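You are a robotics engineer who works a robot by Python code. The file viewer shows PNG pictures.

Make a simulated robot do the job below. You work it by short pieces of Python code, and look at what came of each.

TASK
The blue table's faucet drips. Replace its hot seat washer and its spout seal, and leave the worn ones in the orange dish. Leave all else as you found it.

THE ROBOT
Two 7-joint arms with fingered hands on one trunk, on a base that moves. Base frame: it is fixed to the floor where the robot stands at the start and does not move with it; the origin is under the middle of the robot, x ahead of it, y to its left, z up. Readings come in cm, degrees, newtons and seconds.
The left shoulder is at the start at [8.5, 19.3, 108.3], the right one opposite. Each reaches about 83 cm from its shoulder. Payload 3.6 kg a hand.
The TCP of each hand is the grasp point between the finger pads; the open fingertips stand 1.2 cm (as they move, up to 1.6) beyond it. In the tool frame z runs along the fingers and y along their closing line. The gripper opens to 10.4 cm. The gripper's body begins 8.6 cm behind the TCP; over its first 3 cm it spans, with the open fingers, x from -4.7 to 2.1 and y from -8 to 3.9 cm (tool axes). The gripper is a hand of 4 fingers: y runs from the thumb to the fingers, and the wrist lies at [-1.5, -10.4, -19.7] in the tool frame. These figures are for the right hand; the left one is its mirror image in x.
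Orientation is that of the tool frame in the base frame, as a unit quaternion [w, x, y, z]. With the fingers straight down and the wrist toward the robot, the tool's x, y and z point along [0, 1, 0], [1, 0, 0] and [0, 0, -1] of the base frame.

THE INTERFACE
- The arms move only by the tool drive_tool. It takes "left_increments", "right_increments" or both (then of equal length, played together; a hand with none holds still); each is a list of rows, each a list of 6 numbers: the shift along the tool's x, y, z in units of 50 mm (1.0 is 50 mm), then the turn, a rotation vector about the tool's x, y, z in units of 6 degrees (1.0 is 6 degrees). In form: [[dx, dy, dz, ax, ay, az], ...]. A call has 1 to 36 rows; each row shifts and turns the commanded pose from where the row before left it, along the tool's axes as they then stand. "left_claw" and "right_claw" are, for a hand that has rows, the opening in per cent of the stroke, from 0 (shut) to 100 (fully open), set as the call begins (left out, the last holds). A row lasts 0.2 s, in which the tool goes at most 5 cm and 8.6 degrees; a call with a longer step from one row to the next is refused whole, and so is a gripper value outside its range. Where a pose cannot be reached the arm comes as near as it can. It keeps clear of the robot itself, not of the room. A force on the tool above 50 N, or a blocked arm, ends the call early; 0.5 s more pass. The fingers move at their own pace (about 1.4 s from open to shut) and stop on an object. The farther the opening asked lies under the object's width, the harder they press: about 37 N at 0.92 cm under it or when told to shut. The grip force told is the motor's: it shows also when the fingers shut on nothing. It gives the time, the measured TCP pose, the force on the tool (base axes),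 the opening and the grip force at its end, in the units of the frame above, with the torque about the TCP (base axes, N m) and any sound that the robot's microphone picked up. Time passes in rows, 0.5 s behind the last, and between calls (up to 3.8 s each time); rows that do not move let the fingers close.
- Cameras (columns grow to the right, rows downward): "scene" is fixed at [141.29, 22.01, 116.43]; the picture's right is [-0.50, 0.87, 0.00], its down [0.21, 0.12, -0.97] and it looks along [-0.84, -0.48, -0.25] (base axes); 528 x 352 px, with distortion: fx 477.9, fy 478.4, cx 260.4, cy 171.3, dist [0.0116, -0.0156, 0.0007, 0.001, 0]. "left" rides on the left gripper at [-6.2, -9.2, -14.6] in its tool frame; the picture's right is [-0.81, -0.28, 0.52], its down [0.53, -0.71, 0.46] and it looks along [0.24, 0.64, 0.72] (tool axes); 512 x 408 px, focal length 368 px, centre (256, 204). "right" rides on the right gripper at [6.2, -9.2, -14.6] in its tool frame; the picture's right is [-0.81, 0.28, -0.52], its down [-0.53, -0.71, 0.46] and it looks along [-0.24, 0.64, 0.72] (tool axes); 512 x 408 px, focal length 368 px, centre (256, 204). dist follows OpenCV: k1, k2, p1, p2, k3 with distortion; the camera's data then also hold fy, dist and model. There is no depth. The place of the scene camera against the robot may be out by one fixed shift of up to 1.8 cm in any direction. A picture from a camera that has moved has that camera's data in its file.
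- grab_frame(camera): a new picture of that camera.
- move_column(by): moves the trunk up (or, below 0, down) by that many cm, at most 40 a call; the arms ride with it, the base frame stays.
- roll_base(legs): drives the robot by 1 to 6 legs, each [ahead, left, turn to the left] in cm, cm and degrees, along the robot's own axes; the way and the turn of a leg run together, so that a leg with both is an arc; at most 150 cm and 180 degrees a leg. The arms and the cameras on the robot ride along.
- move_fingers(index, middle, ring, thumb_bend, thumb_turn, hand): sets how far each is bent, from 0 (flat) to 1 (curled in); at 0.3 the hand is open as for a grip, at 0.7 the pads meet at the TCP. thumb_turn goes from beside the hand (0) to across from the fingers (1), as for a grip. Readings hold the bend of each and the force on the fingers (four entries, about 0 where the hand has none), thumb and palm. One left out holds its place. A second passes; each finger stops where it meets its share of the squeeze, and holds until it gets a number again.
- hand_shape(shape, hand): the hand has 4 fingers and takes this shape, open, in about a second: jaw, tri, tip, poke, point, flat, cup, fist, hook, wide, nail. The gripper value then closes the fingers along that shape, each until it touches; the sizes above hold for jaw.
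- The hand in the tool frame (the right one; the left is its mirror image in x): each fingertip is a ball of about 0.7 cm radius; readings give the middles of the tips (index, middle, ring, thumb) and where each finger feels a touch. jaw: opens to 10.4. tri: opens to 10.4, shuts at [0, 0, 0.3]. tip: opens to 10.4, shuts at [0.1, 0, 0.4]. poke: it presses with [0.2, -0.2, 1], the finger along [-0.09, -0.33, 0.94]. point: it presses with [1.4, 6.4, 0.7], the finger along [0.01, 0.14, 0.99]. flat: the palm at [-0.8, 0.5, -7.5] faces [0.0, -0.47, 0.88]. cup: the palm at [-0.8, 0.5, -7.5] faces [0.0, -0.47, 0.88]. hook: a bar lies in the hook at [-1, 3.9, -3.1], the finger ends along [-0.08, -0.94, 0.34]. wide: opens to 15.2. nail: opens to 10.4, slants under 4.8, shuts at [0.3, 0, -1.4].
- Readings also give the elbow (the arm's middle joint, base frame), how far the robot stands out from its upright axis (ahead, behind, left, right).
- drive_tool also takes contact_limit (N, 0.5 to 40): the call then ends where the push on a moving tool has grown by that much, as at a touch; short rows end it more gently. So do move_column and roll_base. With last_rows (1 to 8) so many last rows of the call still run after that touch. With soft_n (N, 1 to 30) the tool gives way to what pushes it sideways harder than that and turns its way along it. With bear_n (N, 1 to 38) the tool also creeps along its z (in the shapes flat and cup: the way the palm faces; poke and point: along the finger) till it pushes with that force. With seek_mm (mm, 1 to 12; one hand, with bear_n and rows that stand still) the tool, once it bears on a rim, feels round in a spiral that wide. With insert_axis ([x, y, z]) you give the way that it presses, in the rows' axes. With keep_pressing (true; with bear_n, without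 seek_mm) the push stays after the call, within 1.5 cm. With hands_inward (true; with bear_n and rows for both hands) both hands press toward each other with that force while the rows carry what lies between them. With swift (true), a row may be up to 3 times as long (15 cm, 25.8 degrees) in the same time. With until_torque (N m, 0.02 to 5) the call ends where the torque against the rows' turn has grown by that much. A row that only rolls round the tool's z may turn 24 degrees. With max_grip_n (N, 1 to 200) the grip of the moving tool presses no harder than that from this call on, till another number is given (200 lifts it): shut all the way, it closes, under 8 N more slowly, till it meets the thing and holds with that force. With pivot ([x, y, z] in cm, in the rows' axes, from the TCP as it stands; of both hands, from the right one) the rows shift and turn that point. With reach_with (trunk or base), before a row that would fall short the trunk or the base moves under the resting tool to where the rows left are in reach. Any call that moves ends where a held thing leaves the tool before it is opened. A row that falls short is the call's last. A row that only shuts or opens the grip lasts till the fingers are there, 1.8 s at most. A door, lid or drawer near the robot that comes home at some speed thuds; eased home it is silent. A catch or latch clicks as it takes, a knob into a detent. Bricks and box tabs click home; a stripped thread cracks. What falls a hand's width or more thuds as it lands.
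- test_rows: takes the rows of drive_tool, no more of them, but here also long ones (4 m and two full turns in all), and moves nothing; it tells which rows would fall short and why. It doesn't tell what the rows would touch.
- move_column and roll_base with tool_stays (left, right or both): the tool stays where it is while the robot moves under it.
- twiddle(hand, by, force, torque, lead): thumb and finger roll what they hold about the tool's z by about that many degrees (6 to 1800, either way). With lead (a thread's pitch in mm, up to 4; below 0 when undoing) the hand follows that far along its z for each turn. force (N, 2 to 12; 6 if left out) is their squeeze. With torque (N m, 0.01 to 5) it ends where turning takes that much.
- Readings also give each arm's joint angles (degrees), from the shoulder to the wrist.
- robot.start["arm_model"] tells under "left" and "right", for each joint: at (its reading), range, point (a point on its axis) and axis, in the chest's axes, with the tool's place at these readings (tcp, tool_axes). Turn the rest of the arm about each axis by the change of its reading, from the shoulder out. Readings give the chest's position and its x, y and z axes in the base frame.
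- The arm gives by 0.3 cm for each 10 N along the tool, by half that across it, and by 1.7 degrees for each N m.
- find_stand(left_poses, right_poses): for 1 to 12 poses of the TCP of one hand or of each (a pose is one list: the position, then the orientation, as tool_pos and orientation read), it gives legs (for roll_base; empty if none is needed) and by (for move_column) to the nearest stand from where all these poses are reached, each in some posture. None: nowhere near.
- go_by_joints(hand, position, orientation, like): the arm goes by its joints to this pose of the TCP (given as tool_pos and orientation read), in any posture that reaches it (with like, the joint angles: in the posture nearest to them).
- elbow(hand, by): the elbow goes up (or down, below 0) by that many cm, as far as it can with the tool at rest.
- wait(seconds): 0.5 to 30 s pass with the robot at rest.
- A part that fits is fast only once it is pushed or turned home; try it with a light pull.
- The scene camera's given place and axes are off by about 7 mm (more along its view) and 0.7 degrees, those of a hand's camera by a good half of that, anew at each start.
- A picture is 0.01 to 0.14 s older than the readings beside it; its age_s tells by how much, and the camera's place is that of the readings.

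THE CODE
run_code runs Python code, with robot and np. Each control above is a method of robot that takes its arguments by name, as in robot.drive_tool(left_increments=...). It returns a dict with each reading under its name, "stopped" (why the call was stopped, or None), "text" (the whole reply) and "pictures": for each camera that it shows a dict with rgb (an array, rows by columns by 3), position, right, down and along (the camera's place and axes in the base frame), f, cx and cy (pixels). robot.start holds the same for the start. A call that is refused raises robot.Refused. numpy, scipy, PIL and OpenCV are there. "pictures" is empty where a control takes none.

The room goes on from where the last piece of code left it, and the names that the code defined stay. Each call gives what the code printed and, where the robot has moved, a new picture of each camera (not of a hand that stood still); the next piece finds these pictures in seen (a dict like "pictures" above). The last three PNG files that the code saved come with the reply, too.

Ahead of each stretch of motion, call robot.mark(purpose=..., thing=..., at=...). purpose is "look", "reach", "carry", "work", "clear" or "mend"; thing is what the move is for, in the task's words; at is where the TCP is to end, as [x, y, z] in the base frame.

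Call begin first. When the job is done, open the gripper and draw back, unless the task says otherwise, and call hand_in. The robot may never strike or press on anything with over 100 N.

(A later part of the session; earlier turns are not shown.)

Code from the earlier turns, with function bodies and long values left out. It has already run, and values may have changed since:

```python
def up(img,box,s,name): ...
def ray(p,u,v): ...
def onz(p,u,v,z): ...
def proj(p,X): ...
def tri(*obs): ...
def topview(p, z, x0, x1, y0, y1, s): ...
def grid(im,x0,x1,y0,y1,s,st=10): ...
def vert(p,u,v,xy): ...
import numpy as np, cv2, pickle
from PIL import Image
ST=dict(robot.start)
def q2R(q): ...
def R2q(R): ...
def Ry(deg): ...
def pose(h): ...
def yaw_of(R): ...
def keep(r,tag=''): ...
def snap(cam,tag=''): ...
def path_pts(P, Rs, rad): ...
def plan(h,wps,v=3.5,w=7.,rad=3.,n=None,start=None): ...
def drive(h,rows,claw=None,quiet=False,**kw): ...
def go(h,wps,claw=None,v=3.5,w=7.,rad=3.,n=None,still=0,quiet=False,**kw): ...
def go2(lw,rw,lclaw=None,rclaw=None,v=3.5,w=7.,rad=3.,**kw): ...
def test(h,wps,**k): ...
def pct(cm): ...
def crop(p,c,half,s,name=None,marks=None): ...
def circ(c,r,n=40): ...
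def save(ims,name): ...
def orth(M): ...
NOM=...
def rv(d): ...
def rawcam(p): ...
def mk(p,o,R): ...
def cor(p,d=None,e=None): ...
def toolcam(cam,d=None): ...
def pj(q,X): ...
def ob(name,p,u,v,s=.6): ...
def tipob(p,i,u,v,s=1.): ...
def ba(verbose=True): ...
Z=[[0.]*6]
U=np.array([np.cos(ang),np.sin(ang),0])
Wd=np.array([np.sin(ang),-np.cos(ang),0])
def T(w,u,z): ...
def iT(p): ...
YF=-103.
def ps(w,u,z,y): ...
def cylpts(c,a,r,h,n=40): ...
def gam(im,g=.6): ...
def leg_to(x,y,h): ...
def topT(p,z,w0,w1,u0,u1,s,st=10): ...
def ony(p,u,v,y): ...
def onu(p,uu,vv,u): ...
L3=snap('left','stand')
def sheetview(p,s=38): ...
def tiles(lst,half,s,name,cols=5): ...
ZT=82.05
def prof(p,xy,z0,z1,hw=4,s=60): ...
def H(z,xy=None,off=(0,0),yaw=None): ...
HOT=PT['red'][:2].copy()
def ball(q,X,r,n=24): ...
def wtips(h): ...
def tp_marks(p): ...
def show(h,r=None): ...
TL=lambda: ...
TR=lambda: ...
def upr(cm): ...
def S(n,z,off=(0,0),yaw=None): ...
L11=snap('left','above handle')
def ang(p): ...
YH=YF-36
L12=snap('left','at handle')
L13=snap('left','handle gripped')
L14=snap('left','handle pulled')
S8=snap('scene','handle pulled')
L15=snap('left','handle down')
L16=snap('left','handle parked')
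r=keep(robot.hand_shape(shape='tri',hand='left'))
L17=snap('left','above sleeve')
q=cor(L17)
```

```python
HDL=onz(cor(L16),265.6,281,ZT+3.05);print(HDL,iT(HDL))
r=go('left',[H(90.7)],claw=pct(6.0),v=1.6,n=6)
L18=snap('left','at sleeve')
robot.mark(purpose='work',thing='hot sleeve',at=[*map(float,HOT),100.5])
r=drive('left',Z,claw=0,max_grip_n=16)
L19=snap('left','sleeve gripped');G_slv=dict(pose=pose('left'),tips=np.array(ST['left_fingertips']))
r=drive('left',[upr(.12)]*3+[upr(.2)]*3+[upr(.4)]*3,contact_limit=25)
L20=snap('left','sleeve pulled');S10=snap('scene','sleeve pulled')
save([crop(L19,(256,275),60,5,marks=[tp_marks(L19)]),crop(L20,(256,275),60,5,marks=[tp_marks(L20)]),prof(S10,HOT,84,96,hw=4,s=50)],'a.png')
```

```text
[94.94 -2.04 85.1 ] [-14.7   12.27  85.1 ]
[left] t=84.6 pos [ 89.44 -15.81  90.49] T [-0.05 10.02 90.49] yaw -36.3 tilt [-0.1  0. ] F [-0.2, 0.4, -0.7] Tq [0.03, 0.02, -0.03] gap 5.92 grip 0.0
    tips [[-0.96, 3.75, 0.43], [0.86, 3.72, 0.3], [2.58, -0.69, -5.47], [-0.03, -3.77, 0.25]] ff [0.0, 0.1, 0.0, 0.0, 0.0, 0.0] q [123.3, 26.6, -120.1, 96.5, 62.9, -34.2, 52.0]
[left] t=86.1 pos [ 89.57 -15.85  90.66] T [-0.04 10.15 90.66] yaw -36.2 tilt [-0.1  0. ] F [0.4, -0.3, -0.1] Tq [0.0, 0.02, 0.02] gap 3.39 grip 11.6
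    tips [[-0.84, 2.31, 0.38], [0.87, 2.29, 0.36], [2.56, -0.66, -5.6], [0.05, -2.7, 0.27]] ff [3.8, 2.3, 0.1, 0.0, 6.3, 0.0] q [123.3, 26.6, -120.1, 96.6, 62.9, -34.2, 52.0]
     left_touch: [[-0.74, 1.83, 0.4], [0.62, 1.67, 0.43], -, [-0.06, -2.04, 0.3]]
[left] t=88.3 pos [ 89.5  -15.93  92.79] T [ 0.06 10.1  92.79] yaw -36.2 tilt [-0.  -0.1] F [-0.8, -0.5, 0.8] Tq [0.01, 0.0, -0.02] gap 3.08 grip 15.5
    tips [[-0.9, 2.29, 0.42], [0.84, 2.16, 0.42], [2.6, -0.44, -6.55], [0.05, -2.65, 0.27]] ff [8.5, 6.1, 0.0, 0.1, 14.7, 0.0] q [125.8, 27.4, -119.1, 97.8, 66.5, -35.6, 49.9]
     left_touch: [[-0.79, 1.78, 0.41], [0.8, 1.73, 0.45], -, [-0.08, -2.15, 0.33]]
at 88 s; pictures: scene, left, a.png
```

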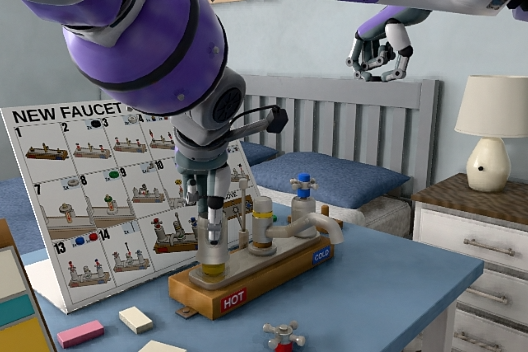

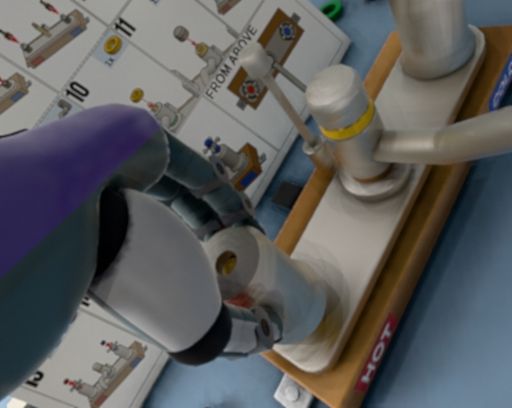

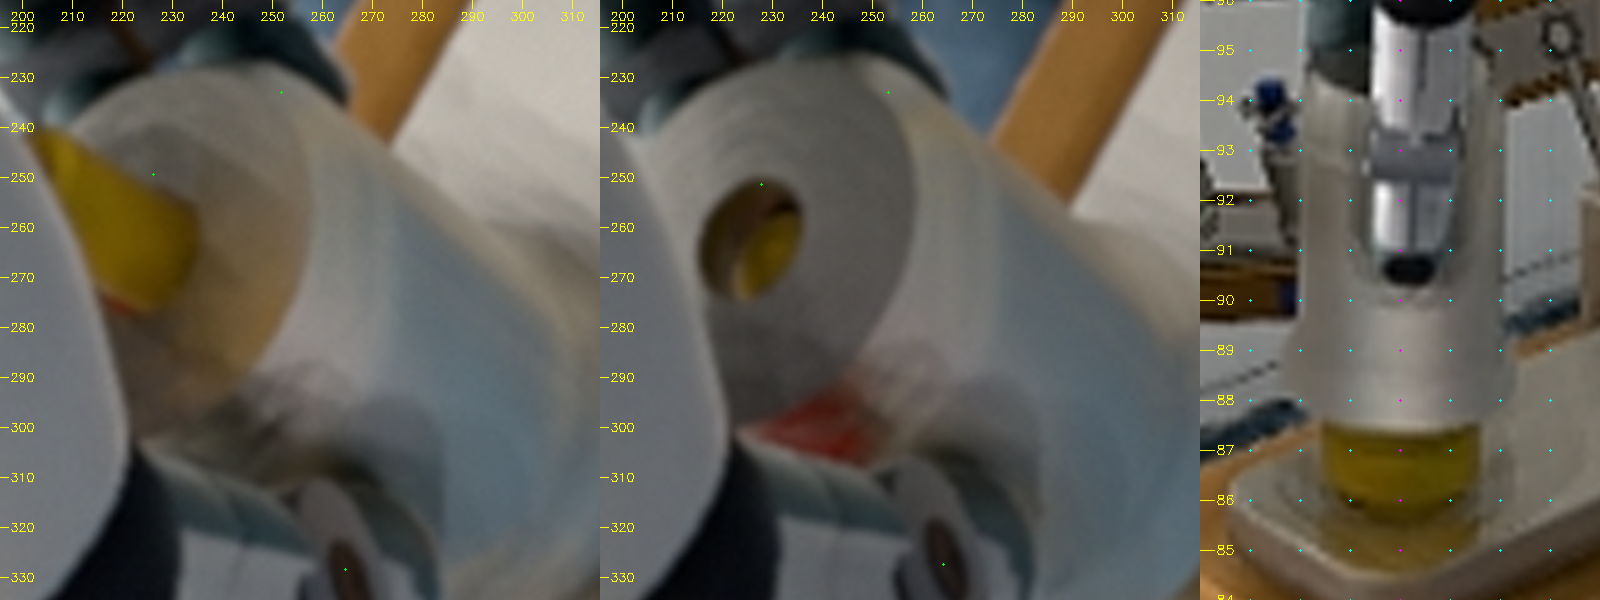

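```python
robot.mark(purpose='carry',thing='hot sleeve',at=list(map(float,S('sleeve',86.6)[0])))
r=go('left',[H(100.2)],v=1.6,contact_limit=8,quiet=True);print(ST['stopped'],pose('left')[0])
L21=snap('left','sleeve clear');S11=snap('scene','sleeve clear')
assert ST['stopped'] is None
r=go('left',[H(101.2),S('sleeve',100.5),S('sleeve',87.5)],rad=[1,5],quiet=True)
r=go('left',[S('sleeve',86)],v=.2,contact_limit=2.5)
P_slv=dict(pose=pose('left'),tips=np.array(ST['left_fingertips']))
robot.mark(purpose='clear',thing='hot sleeve',at=list(map(float,S('sleeve',91)[0])))
r=drive('left',Z*2+[upr(.8),upr(1.4),upr(1.8)],claw=pct(5.8),quiet=True)
L22=snap('left','sleeve parked')
robot.mark(purpose='reach',thing='hot bonnet',at=[*map(float,HOT),90.5])
r=go('left',[S('sleeve',98),H(99),H(96)],rad=[5,2],claw=pct(5.4))
L23=snap('left','above bonnet');S12=snap('scene','above bonnet');q=cor(L23)
save([crop(L22,(276,295),60,5,marks=[tp_marks(L22)]),crop(L23,(300,300),60,5,marks=[tp_marks(L23),(proj(q,circ([*HOT,86.05],1.6)),(255,255,0)),(proj(q,circ([*HOT,94.25],.5)),(255,0,0))]),prof(S11,HOT,84,99,hw=4,s=40)],'a.png')
```

```text
None [ 89.62 -15.83 100.24]
[left] t=96.4 pos [99.71 -9.19 86.24] T [-8.81 18.53 86.24] yaw -35.7 tilt [0.3 0.1] F [0.5, -0.2, 0.0] Tq [0.04, 0.04, 0.02] gap 3.19 grip 16.1
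    tips [[-0.79, 2.2, 0.4], [0.84, 2.16, 0.42], [2.6, -0.44, -6.55], [0.02, -2.59, 0.33]] ff [9.9, 6.9, 0.1, 0.0, 16.2, 0.0] q [117.3, 46.5, -122.3, 117.5, 39.7, -37.6, 61.9]
     left_touch: [[-0.78, 1.79, 0.41], [0.79, 1.74, 0.35], -, [-0.01, -2.11, 0.3]] | stopped in row 9 (left hand): the force on the tool changed by as much as was asked; the commanded pose now lies on the row's line, as far along as the tool got
[left] t=100.9 pos [ 89.35 -16.03  96.15] T [ 0.19  9.98 96.15] yaw -36.2 tilt [-0.3 -0.4] F [-0.4, 0.5, 0.6] Tq [-0.04, 0.01, -0.01] gap 5.34 grip 0.2
    tips [[-0.85, 3.41, 0.44], [0.88, 3.38, 0.41], [2.47, -0.74, -5.67], [0.04, -3.56, 0.38]] ff [0.0, 0.0, 0.1, 0.0, 0.0, 0.0] q [130.0, 28.1, -118.3, 99.2, 71.6, -37.2, 47.2]
at 101 s; pictures: scene, left, a.png
```

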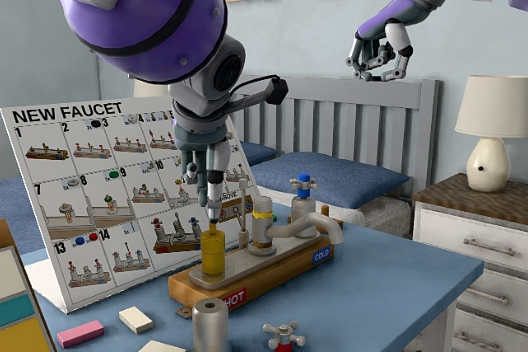

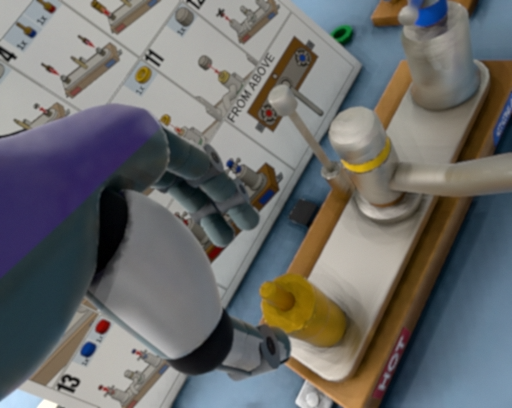

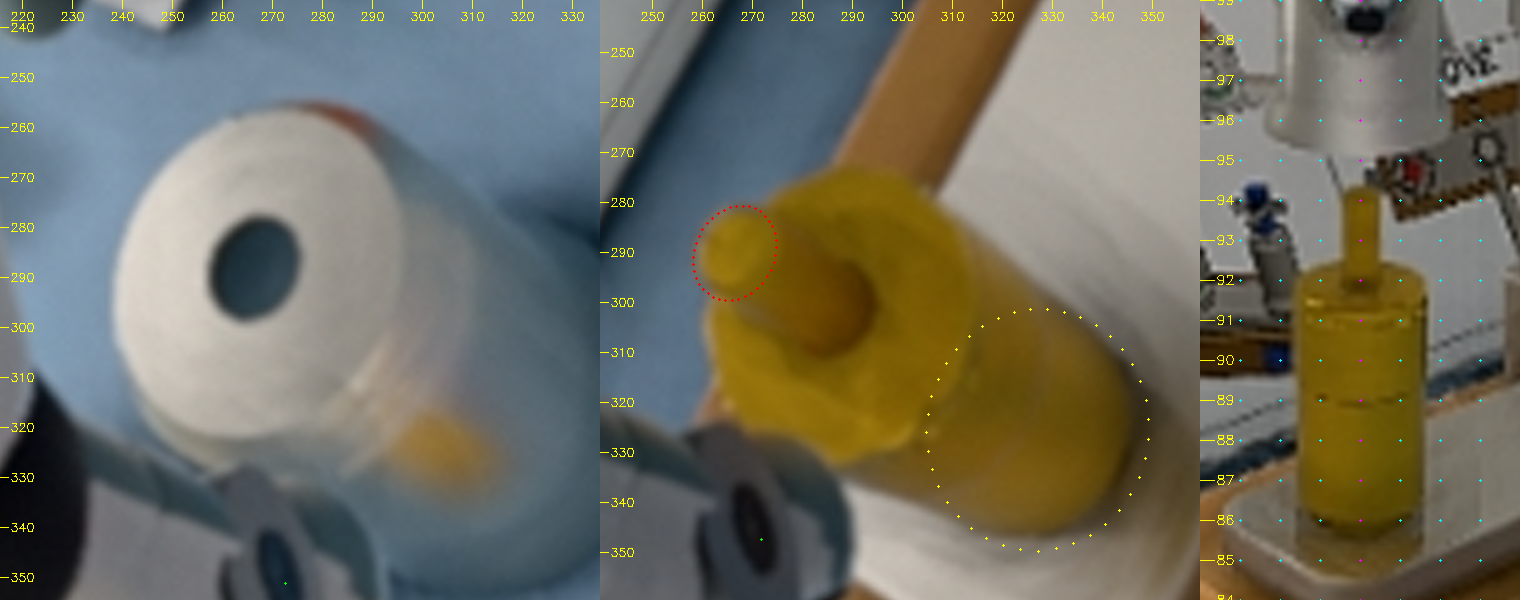

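```python
SLV=onz(cor(L22),266.4,288.2,ZT+6.15);print(SLV,iT(SLV))
r=go('left',[H(90.3)],v=1.6,n=6,quiet=True)
robot.mark(purpose='work',thing='hot bonnet',at=[*map(float,HOT),100])
r=drive('left',Z*2,claw=0,max_grip_n=16)
L24=snap('left','bonnet gripped');G_bon=dict(pose=pose('left'),tips=np.array(ST['left_fingertips']))
r=drive('left',[upr(.12)]*3+[upr(.2)]*3+[upr(.4)]*3,contact_limit=20)
L25=snap('left','bonnet pulled');S13=snap('scene','bonnet pulled')
save([crop(L24,(256,275),60,5,marks=[tp_marks(L24)]),crop(L25,(256,275),60,5,marks=[tp_marks(L25)]),prof(S13,HOT,84,96,hw=4,s=50)],'a.png')
```

```text
[99.79 -8.98 88.2 ] [-9.03 18.56 88.2 ]
[left] t=104.6 pos [ 89.82 -15.9   90.27] T [-0.04 10.41 90.27] yaw -36.3 tilt [-0.   0.5] F [-1.0, -0.1, -0.2] Tq [0.01, -0.01, -0.03] gap 2.84 grip 11.3
    tips [[-0.76, 2.26, 0.47], [0.93, 1.94, 0.43], [2.51, -0.76, -6.25], [0.06, -2.04, 0.36]] ff [4.7, 5.6, 0.1, 0.1, 9.4, 0.0] q [121.6, 27.1, -119.6, 96.0, 62.9, -33.9, 50.9]
     left_touch: [[-0.77, 1.7, 0.45], [0.78, 1.55, 0.41], -, [-0.08, -1.45, 0.39]]
[left] t=106.9 pos [ 89.89 -16.09  93.  ] T [ 0.13 10.52 93.  ] yaw -35.6 tilt [-0.3 -0. ] F [1.7, -4.9, -1.3] Tq [-0.06, 0.04, -0.03] gap 2.29 grip 16.1
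    tips [[-0.76, 1.57, 0.34], [0.92, 1.62, 0.27], [2.58, -0.43, -6.66], [0.18, -1.34, 0.04]] ff [5.0, 6.7, 0.0, 0.1, 7.9, 0.0] q [124.4, 28.0, -118.3, 97.5, 66.0, -35.9, 49.5]
     left_touch: [[-0.49, 1.77, 0.94], [0.48, 1.49, 1.01], -, [0.03, -1.58, 0.98]]
at 107 s; pictures: scene, left, a.png
```

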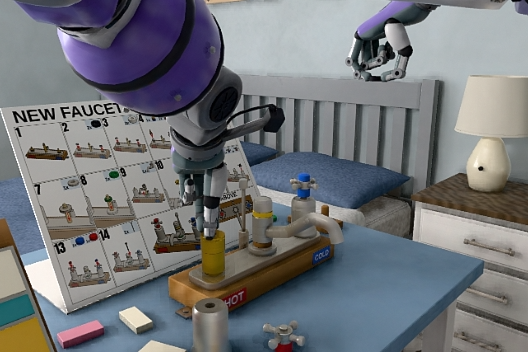

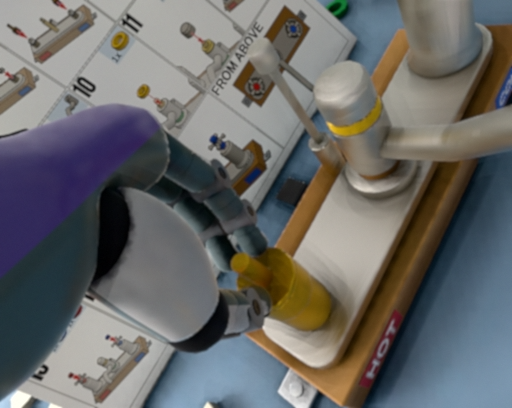

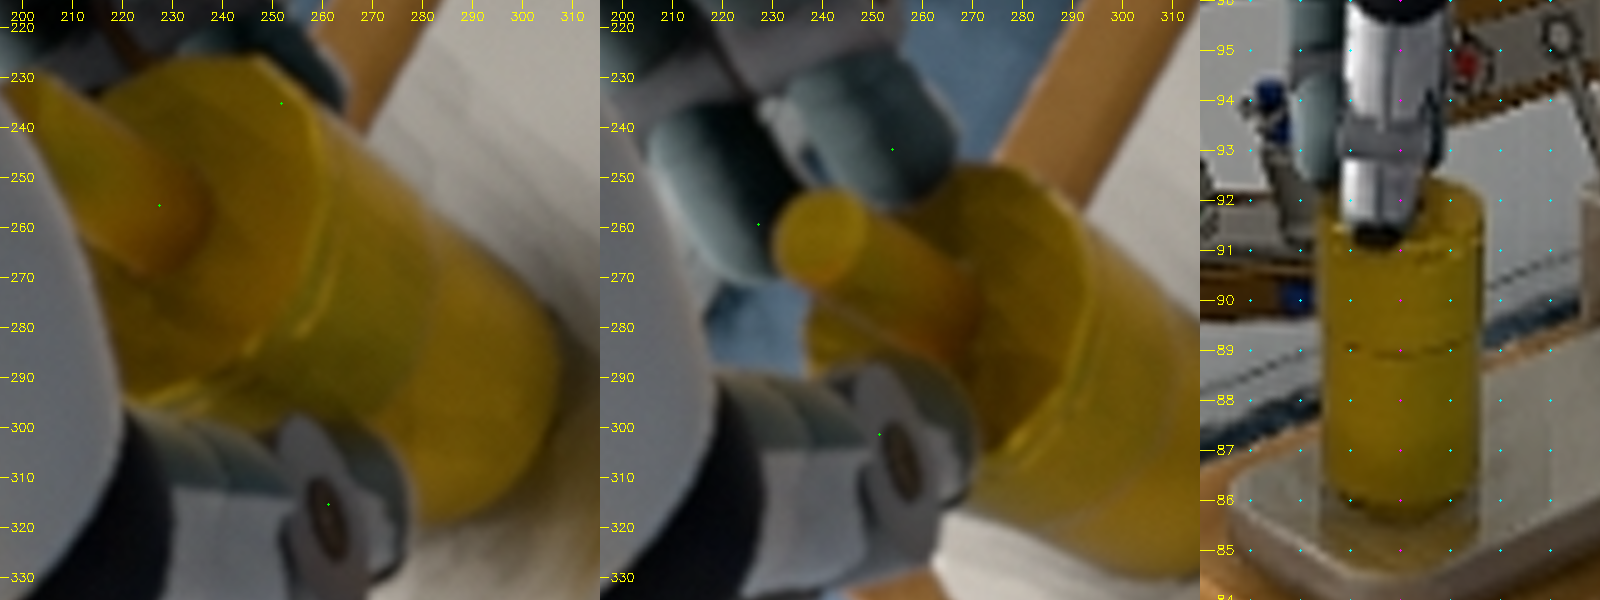

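```python
robot.mark(purpose='mend',thing='hot bonnet',at=[*map(float,HOT),89.6])
rows=Z*3+plan('left',[H(89.6)],v=1.2)
r=drive('left',rows,claw=pct(5.0))
robot.mark(purpose='work',thing='hot bonnet',at=[*map(float,HOT),89.6])
r=drive('left',Z*5,claw=0,max_grip_n=30)
L26=snap('left','bonnet gripped');G_bon=dict(pose=pose('left'),tips=np.array(ST['left_fingertips']))
r=drive('left',[[0,0,0,0,0,-.5]]*5,until_torque=.35)
L27=snap('left','bonnet turned');S14=snap('scene','bonnet turned')
save([crop(L26,(256,270),60,5,marks=[tp_marks(L26)]),crop(L27,(256,270),60,5,marks=[tp_marks(L27)]),prof(S14,HOT,84,96,hw=4,s=50)],'a.png')
```

```text
[left] t=110.7 pos [ 89.49 -15.59  89.02] T [-0.27 10.01 89.02] yaw -36.1 tilt [0.1 0.3] F [0.0, 0.7, 0.1] Tq [-0.03, 0.0, -0.01] gap 4.95 grip 0.3
    tips [[-0.75, 3.2, 0.39], [0.98, 3.27, 0.35], [2.52, -0.65, -5.59], [0.01, -3.34, 0.35]] ff [0.0, 0.0, 0.0, 0.0, 0.1, 0.1] q [118.9, 26.9, -118.2, 95.5, 59.9, -35.0, 52.0]
[left] t=113.0 pos [ 89.52 -15.55  88.98] T [-0.32 10.03 88.98] yaw -36.2 tilt [0.1 0.3] F [1.0, 1.3, -0.4] Tq [-0.04, -0.01, -0.08] gap 2.35 grip 24.9
    tips [[-0.88, 1.88, 0.25], [0.98, 2.0, 0.43], [2.59, -0.58, -6.42], [0.07, -1.86, 0.34]] ff [9.9, 12.4, 0.0, 0.1, 23.0, 0.1] q [118.9, 26.9, -118.2, 95.6, 59.8, -35.0, 52.0]
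     left_touch: [[-0.54, 1.65, 0.26], [0.71, 1.63, 0.44], -, [0.04, -1.38, 0.29]]
[left] t=114.3 pos [ 89.22 -15.37  88.97] T [-0.42  9.7  88.97] yaw -21.9 tilt [-0.3  0.5] F [-4.3, 4.3, 0.4] Tq [-0.05, -0.01, -0.23] gap 2.16 grip 30.0
    tips [[-0.86, 1.74, 0.25], [0.99, 2.12, 0.39], [2.38, -0.35, -6.61], [0.37, -1.84, 0.19]] ff [11.7, 17.4, 0.1, 0.0, 27.0, 0.0] q [116.9, 25.6, -115.1, 98.3, 50.1, -46.8, 72.1]
     left_touch: [[-0.59, 1.41, 0.3], [0.87, 1.57, 0.38], -, [0.41, -1.3, 0.26]]
at 114 s; pictures: scene, left, a.png
```

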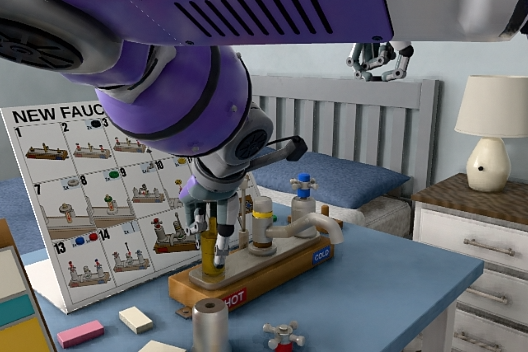

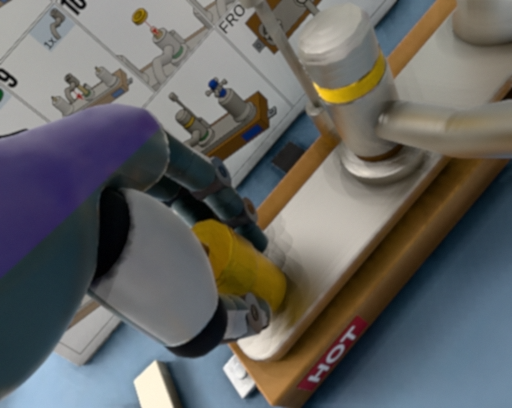

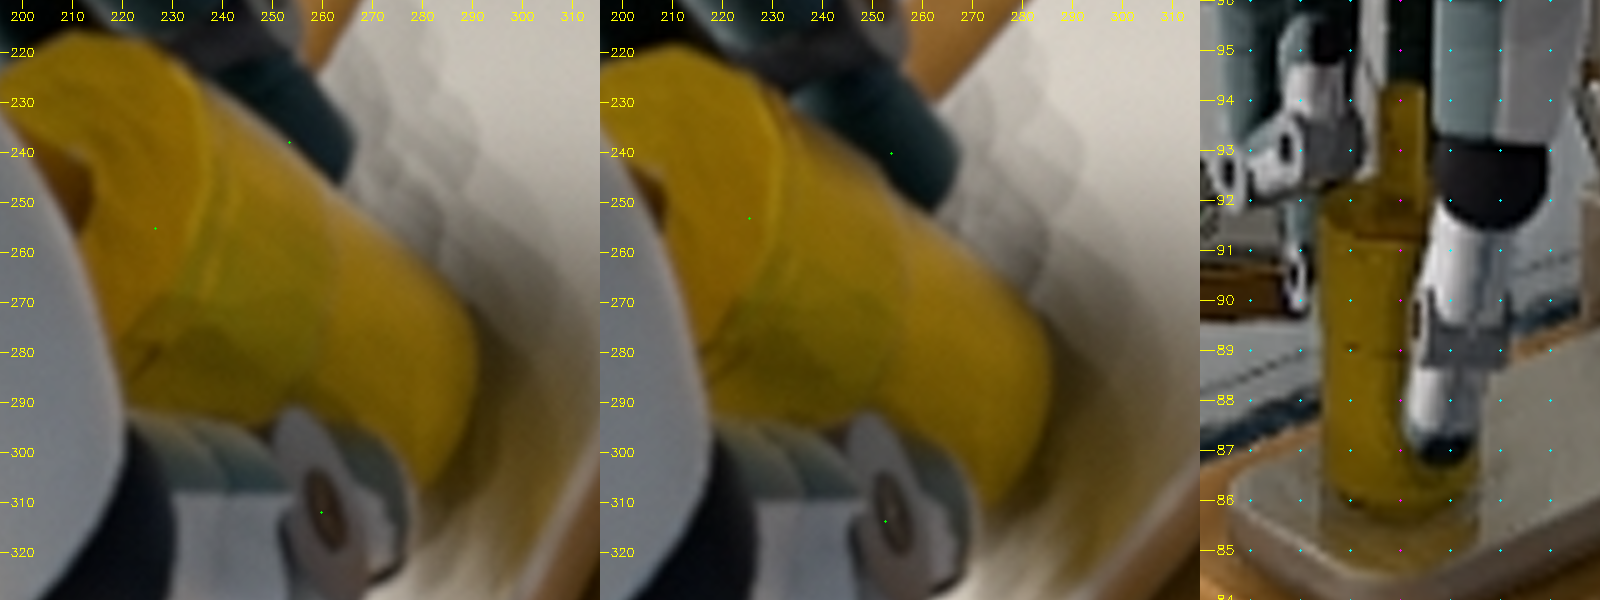

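```python
robot.mark(purpose='work',thing='hot bonnet',at=[*map(float,HOT),91])
p,R=pose('left');d=R.T@np.array([.25,-.3,0])/5
r=drive('left',[[d[0]/2,d[1]/2,0,0,0,0]]*2+[upr(.12)]*6,contact_limit=30)
L28=snap('left','bonnet pulled');S15=snap('scene','bonnet pulled')
save([crop(L28,(256,270),60,5,marks=[tp_marks(L28)]),prof(S15,HOT,84,96,hw=4,s=50)],'a.png')
```

```text
[left] t=116.1 pos [ 89.51 -15.56  89.07] T [-0.3  10.03 89.07] yaw -22.2 tilt [0.1 0.9] F [-7.8, 5.9, -10.4] Tq [0.04, -0.03, -0.33] gap 2.07 grip 30.0
    tips [[-0.86, 1.74, 0.25], [0.77, 2.11, 0.48], [2.38, -0.35, -6.61], [-0.21, -1.79, 0.32]] ff [15.8, 15.1, 0.0, 0.0, 23.6, 0.0] q [117.2, 25.9, -115.1, 98.0, 51.5, -46.4, 70.7]
     left_touch: [[-0.57, 1.44, 0.27], [0.72, 1.67, 0.41], -, [-0.2, -1.29, 0.3]]
at 116 s; pictures: scene, a.png
```

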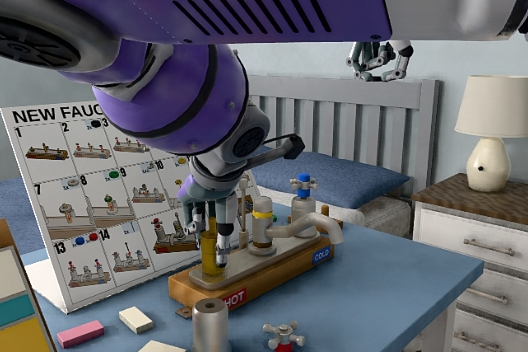

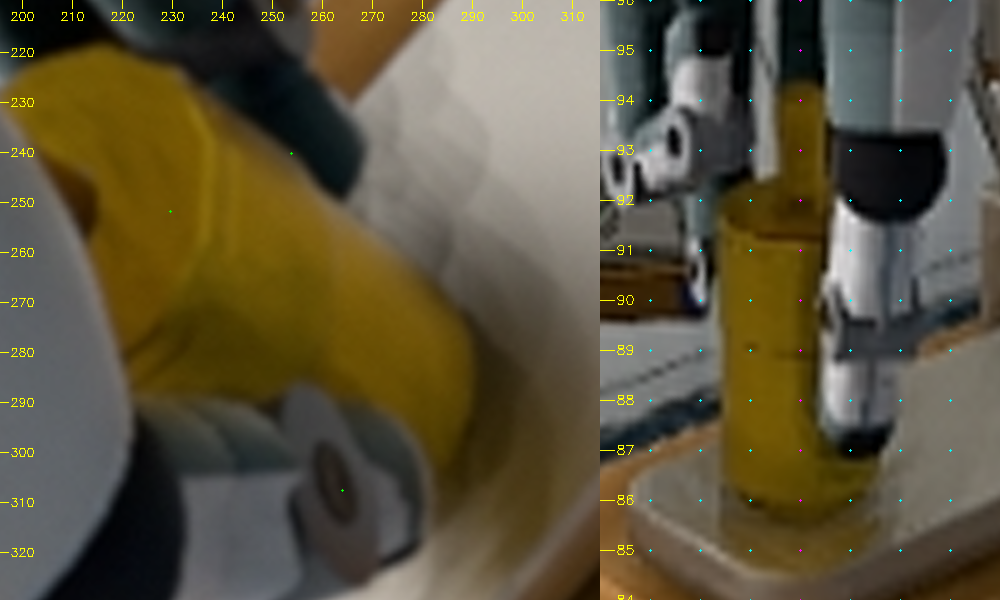

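```python
p,R=pose('left');d=R.T@np.array([-.25,.3,0])/5
r=drive('left',[[d[0]/3,d[1]/3,0,0,0,.6]]*3+[upr(.12)]*5,contact_limit=22)
L28=snap('left','bonnet pulled');S15=snap('scene','bonnet pulled')
save([crop(L28,(256,270),60,5,marks=[tp_marks(L28)]),prof(S15,HOT,84,96,hw=4,s=50)],'a.png')
```

```text
[left] t=118.0 pos [ 89.38 -15.48  89.49] T [-0.35  9.88 89.49] yaw -32.2 tilt [0.3 0.7] F [-4.3, 2.4, -19.0] Tq [0.0, -0.01, -0.04] gap 2.03 grip 29.9
    tips [[-0.87, 1.88, 0.44], [0.96, 2.1, 0.52], [2.38, -0.35, -6.61], [-0.5, -1.58, 0.16]] ff [11.6, 15.3, 0.1, 0.1, 24.5, 0.1] q [118.6, 26.7, -117.3, 96.7, 57.3, -38.3, 57.8]
     left_touch: [[-0.65, 1.53, 0.35], [0.83, 1.71, 0.45], -, [-0.41, -1.23, 0.22]]
at 118 s; pictures: scene, left, a.png
```

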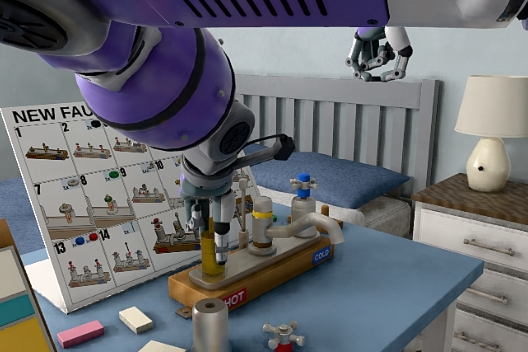

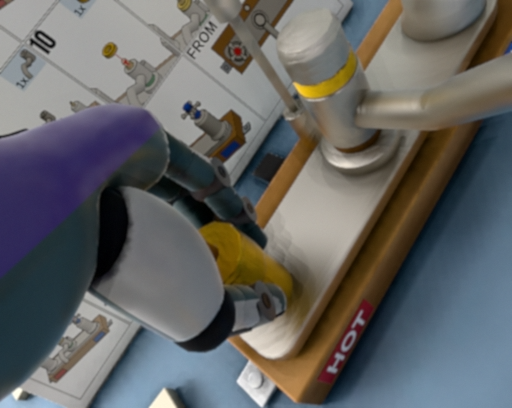

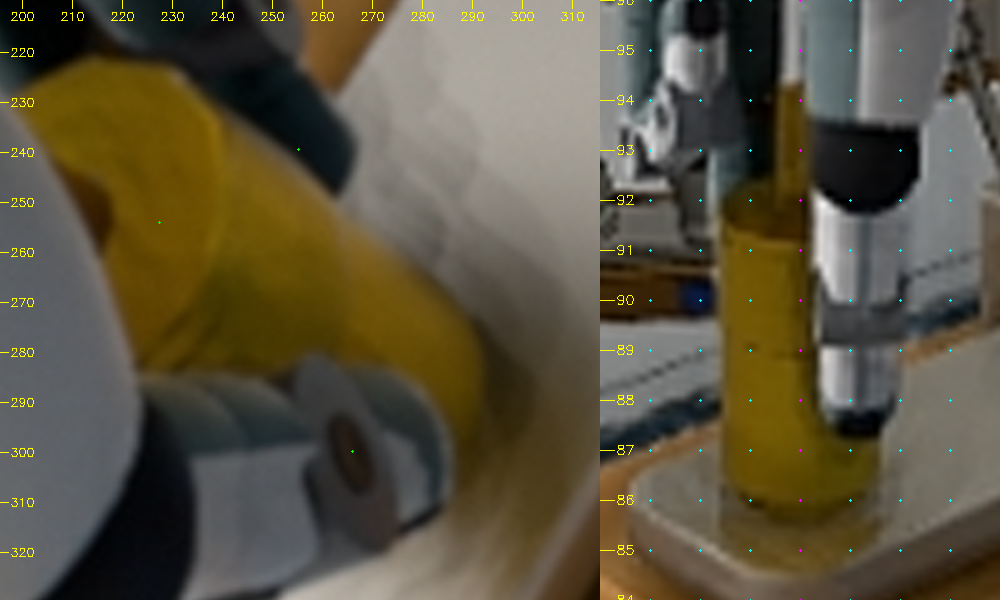

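```python
r=drive('left',[upr(.1)]*7,contact_limit=10)
L28=snap('left','bonnet pulled');S15=snap('scene','bonnet pulled')
save([crop(L28,(256,270),60,5,marks=[tp_marks(L28)]),prof(S15,HOT,84,96,hw=4,s=50)],'a.png')
```

```text
[left] t=120.2 pos [ 89.45 -15.32  89.58] T [-0.52  9.91 89.58] yaw -32.4 tilt [0.2 0.7] F [-2.8, -1.4, -8.0] Tq [-0.06, 0.07, -0.01] gap 2.04 grip 29.8
    tips [[-0.84, 1.89, 0.29], [0.96, 2.1, 0.52], [2.38, -0.35, -6.61], [-0.53, -1.49, 0.12]] ff [12.2, 17.6, 0.0, 0.0, 25.3, 0.0] q [118.3, 26.8, -116.9, 96.8, 57.2, -38.6, 57.6]
     left_touch: [[-0.58, 1.48, 0.38], [0.85, 1.76, 0.46], -, [-0.47, -1.1, 0.1]] | stopped in row 7 (left hand): the force on the tool changed by as much as was asked; the commanded pose now lies on the row's line, as far along as the tool got
at 120 s; pictures: scene, a.png
```

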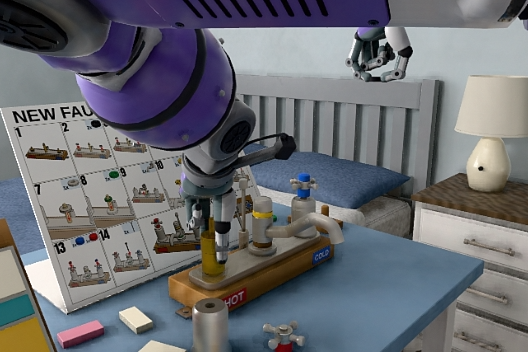

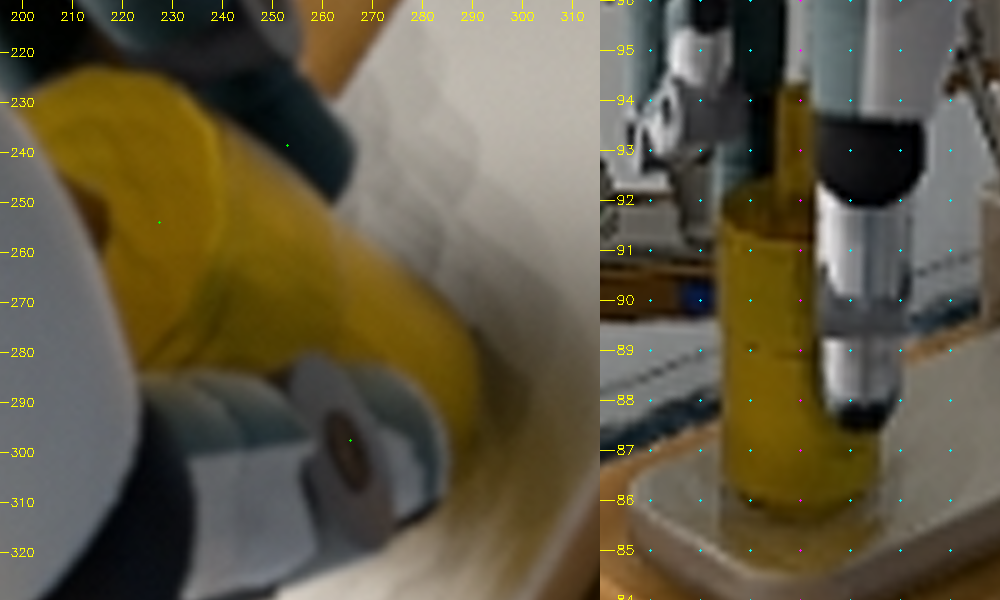

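```python
def sheetwin(p,x0,x1,y0,y1,s):
    a=T(11.3+.22,27.9-1.05,82.1);b=T(26.2+.22,27.9-1.05,108.3);Ls=np.linalg.norm(b-a);vv=(b-a)/Ls
    Hh=int((y1-y0)*s);W=int((x1-x0)*s)
    X=b-np.repeat(y0+(np.arange(Hh)+.5)/s,W)[:,None]*vv-np.tile(x0+(np.arange(W)+.5)/s,Hh)[:,None]*U
    q=cor(p);c=X-q['position']; dep=c@q['along']
    uv=np.stack([q['cx']+q['f']*(c@q['right'])/dep,q['cy']+q['f']*(c@q['down'])/dep],1);uv[dep<1]=-10
    m=uv.reshape(Hh,W,2).astype(np.float32)
    return cv2.remap(p['rgb'],m[...,0],m[...,1],cv2.INTER_LANCZOS4)
Image.fromarray(np.vstack([sheetwin(p,20,42,2,12,65) for p in (L11,L17)])).save('a.png')
Image.fromarray(np.hstack([sheetwin(L3,1,15,4,11,100)])).save('b.png')
```

```text
at 120 s; pictures: a.png, b.png
```

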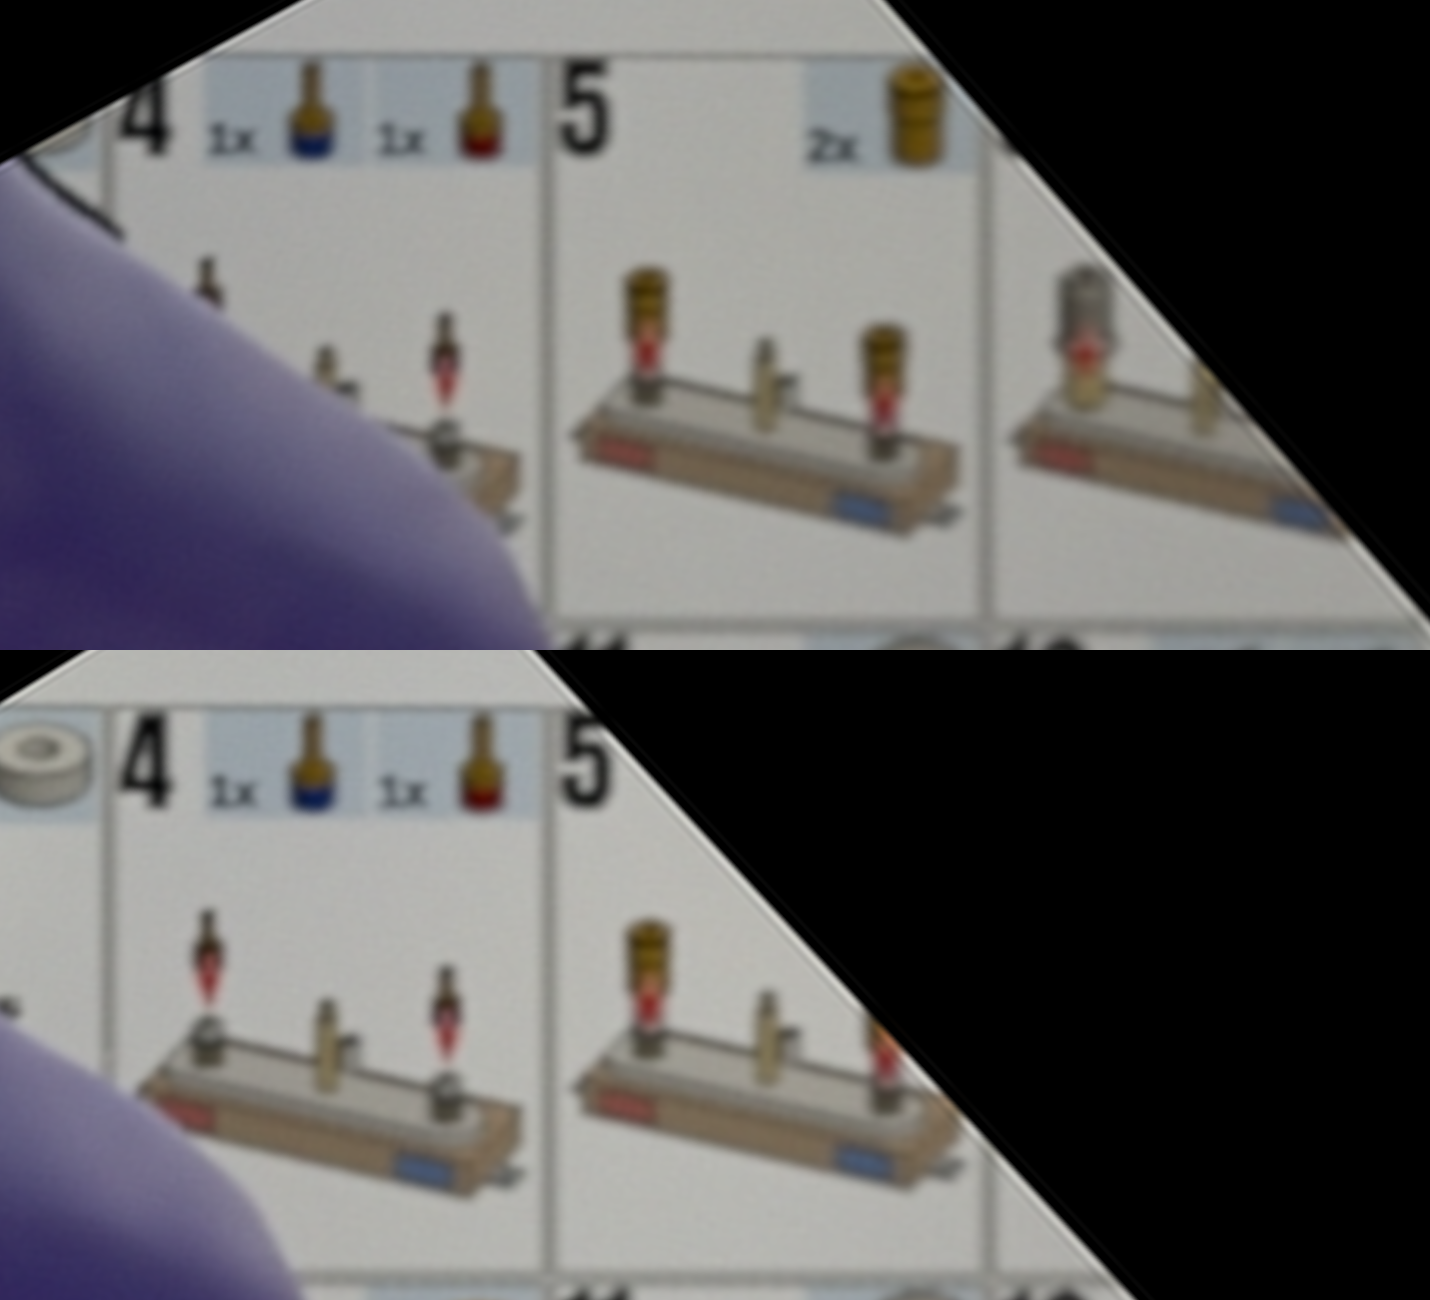

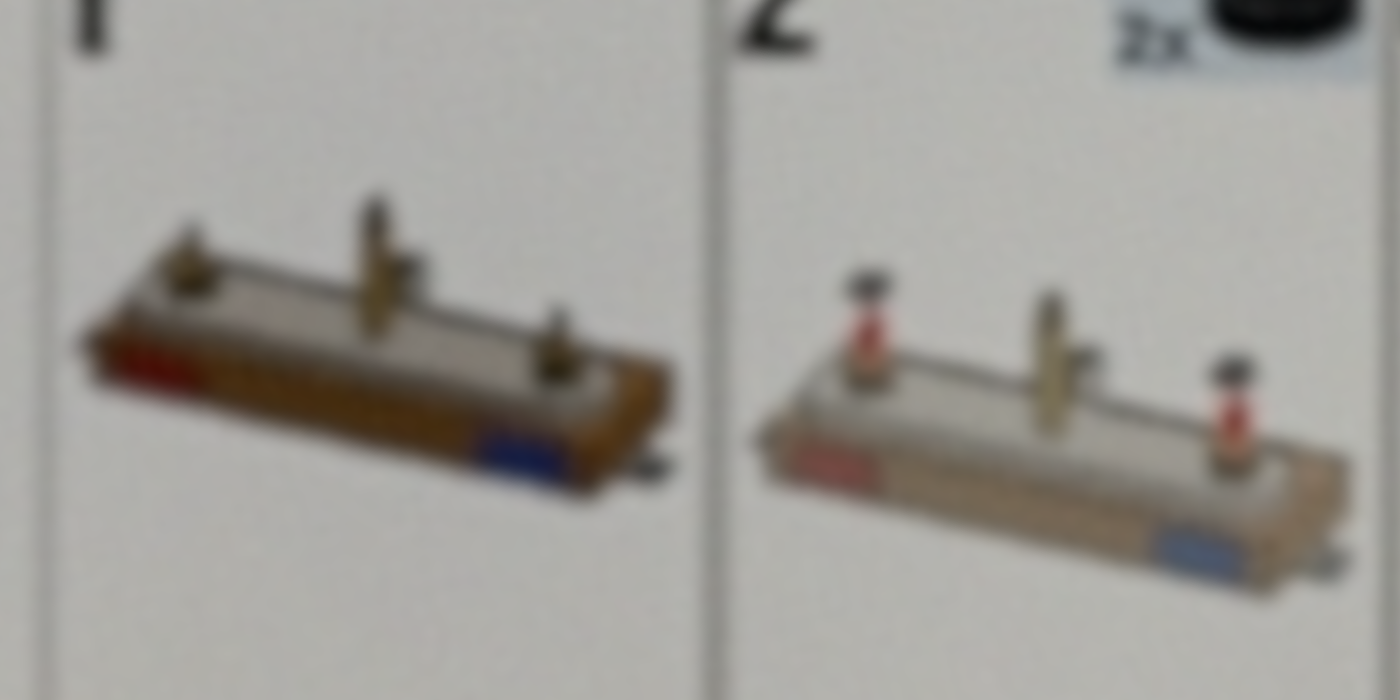

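```python
def est(h):
    p,R=pose(h);f=robot.grab_frame(camera=h)['pictures'][h]
    Rc=orth(np.array([f['right'],f['down'],f['along']]).T)@NOM[h][1].T
    R2=orth(R+Rc);return (p+np.array(f['position'])-R2@NOM[h][0])/2,R2
def go(h,wps,claw=None,v=3.5,w=7.,rad=3.,n=None,still=0,pre=0,quiet=False,**kw):
    return drive(h,Z*pre+plan(h,wps,v,w,rad,n,start=est(h))+Z*still,claw,quiet,**kw)
robot.mark(purpose='mend',thing='hot bonnet',at=[*map(float,HOT),90.7])
r=drive('left',Z*2,claw=pct(4.8),quiet=True)
r=go('left',[H(90.7,yaw=YF-55)],v=1.,w=6)
L29=snap('left','bonnet regrip')
robot.mark(purpose='work',thing='hot bonnet',at=[*map(float,HOT),90.7])
r=drive('left',Z*3,claw=0,max_grip_n=37)
L30=snap('left','bonnet gripped')
r=drive('left',[[0,0,0,0,0,-.7]]*9,until_torque=.9)
L31=snap('left','bonnet turned');S16=snap('scene','bonnet turned')
save([crop(p,(246,265),55,4.5,marks=[tp_marks(p)]) for p in (L29,L30,L31)],'a.png')
```

```text
[left] t=123.7 pos [ 89.68 -15.79  90.99] T [-0.12 10.24 90.99] yaw -55.1 tilt [0.1 0.1] F [0.4, 0.4, -0.3] Tq [-0.01, 0.02, 0.02] gap 4.84 grip 0.1
    tips [[-0.91, 3.08, 0.33], [0.85, 3.16, 0.38], [2.43, -0.71, -5.5], [-0.01, -3.21, 0.31]] ff [0.0, 0.0, 0.0, 0.0, 0.0, 0.0] q [120.7, 27.6, -118.5, 89.7, 92.4, -27.8, 6.1]
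[left] t=125.8 pos [ 89.68 -15.79  91.01] T [-0.12 10.24 91.01] yaw -55.1 tilt [0.1 0.1] F [-1.5, -0.8, 0.6] Tq [-0.02, 0.07, 0.06] gap 2.16 grip 29.6
    tips [[-0.85, 1.84, 0.38], [0.8, 2.0, 0.37], [2.46, -0.53, -6.45], [-0.15, -2.03, 0.29]] ff [15.2, 16.7, 0.0, 0.0, 29.2, 0.0] q [120.7, 27.7, -118.5, 89.7, 92.2, -27.8, 6.4]
     left_touch: [[-0.69, 1.62, 0.41], [0.65, 1.55, 0.4], -, [-0.01, -1.63, 0.24]]
[left] t=128.1 pos [ 90.57 -16.34  90.79] T [ 0.22 11.24 90.79] yaw -16.4 tilt [ 0.2 -0.4] F [16.6, -6.1, 3.2] Tq [-0.02, 0.03, 0.19] gap 1.75 grip 36.6
    tips [[-0.97, 1.99, 0.39], [0.92, 0.51, -0.22], [2.57, -0.43, -6.63], [-0.22, -1.89, 0.19]] ff [27.0, 7.6, 0.1, 0.0, 33.4, 0.0] q [119.8, 25.6, -116.1, 99.3, 50.8, -50.3, 77.0]
     left_touch: [[-1.13, 1.7, 0.42], [0.45, 0.32, -0.07], -, [-0.49, -1.51, 0.22]]
at 128 s; pictures: scene, left, a.png
```

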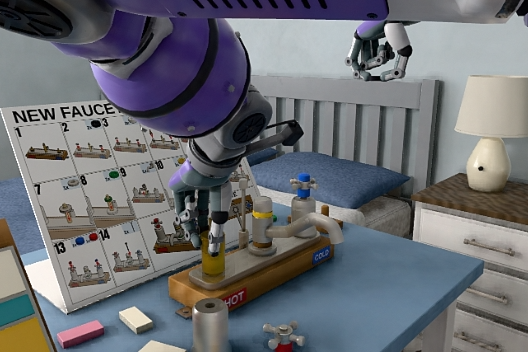

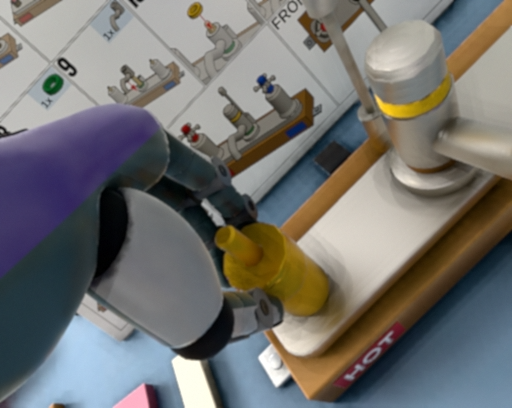

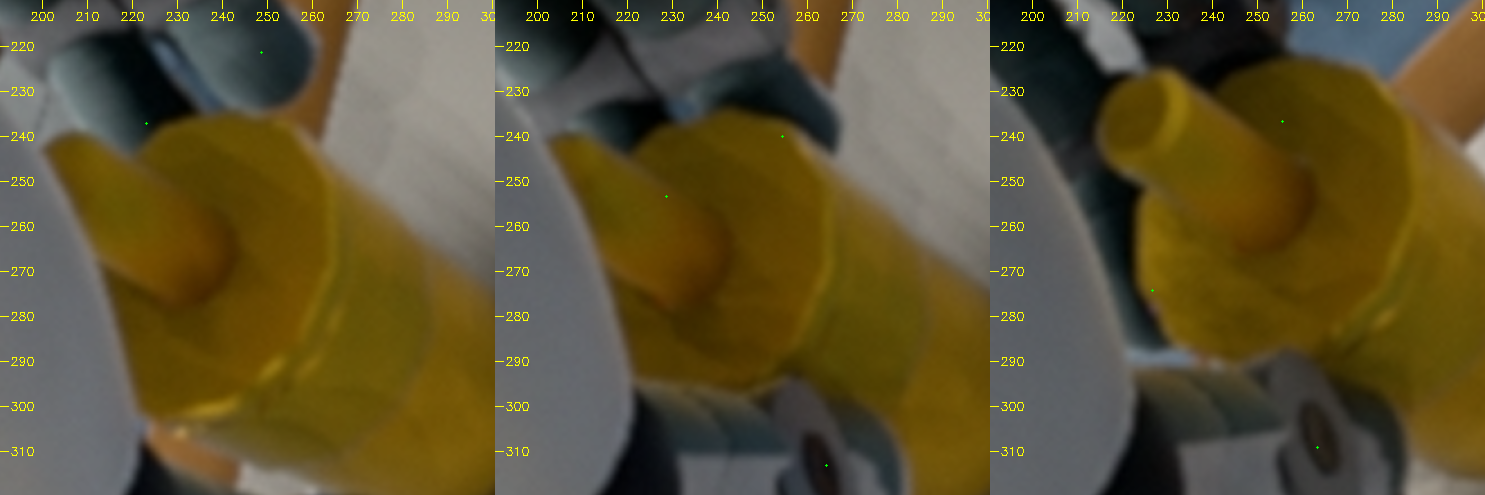

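```python
robot.mark(purpose='mend',thing='hot bonnet',at=[*map(float,HOT),90.8])
r=drive('left',Z*3,claw=pct(5.0))
L32=snap('left','bonnet released');S17=snap('scene','bonnet released')
def face(p,xy,z,hw=2.4,s=90,shift=(0,0)):
    q=cor(p);n=int(2*hw*s);g=hw-(np.arange(n)+.5)/s
    X=np.array([*xy,z])+(np.repeat(g,n)[:,None]+shift[0])*Wd+(np.tile(g,n)[:,None]+shift[1])*U
    m=proj(q,X).reshape(n,n,2).astype(np.float32);im=cv2.remap(p['rgb'],m[...,0],m[...,1],cv2.INTER_CUBIC)
    im=np.clip((im.astype(float)-20)*1.6,0,255).astype(np.uint8)
    c=n//2;cv2.line(im,(c-6,c),(c+6,c),(0,255,255),1);cv2.line(im,(c,c-6),(c,c+6),(0,255,255),1)
    for a in range(0,360,15):
        x,y=c-2.2*s*np.sin(np.radians(a)),c-2.2*s*np.cos(np.radians(a));cv2.circle(im,(int(x),int(y)),2 if a%45 else 4,(0,255,255),-1)
    return im
save([face(p,HOT,92.0) for p in (L23,L29,L31,L32)],'a.png')
save([prof(p,HOT,84,96,hw=3,s=50) for p in (S11,S17)],'b.png')
```

```text
[left] t=130.8 pos [ 90.63 -16.41  90.78] T [ 0.27 11.31 90.78] yaw -15.7 tilt [ 0.4 -0.4] F [0.1, 0.4, -0.2] Tq [-0.01, -0.03, -0.02] gap 5.03 grip 0.0
    tips [[-0.94, 3.2, 0.35], [0.9, 3.22, 0.33], [2.45, -0.68, -5.56], [-0.03, -3.23, 0.27]] ff [0.1, 0.1, 0.1, 0.0, 0.1, 0.0] q [119.5, 26.1, -115.9, 99.6, 50.1, -50.9, 77.8]
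at 131 s; pictures: scene, left, a.png, b.png
```

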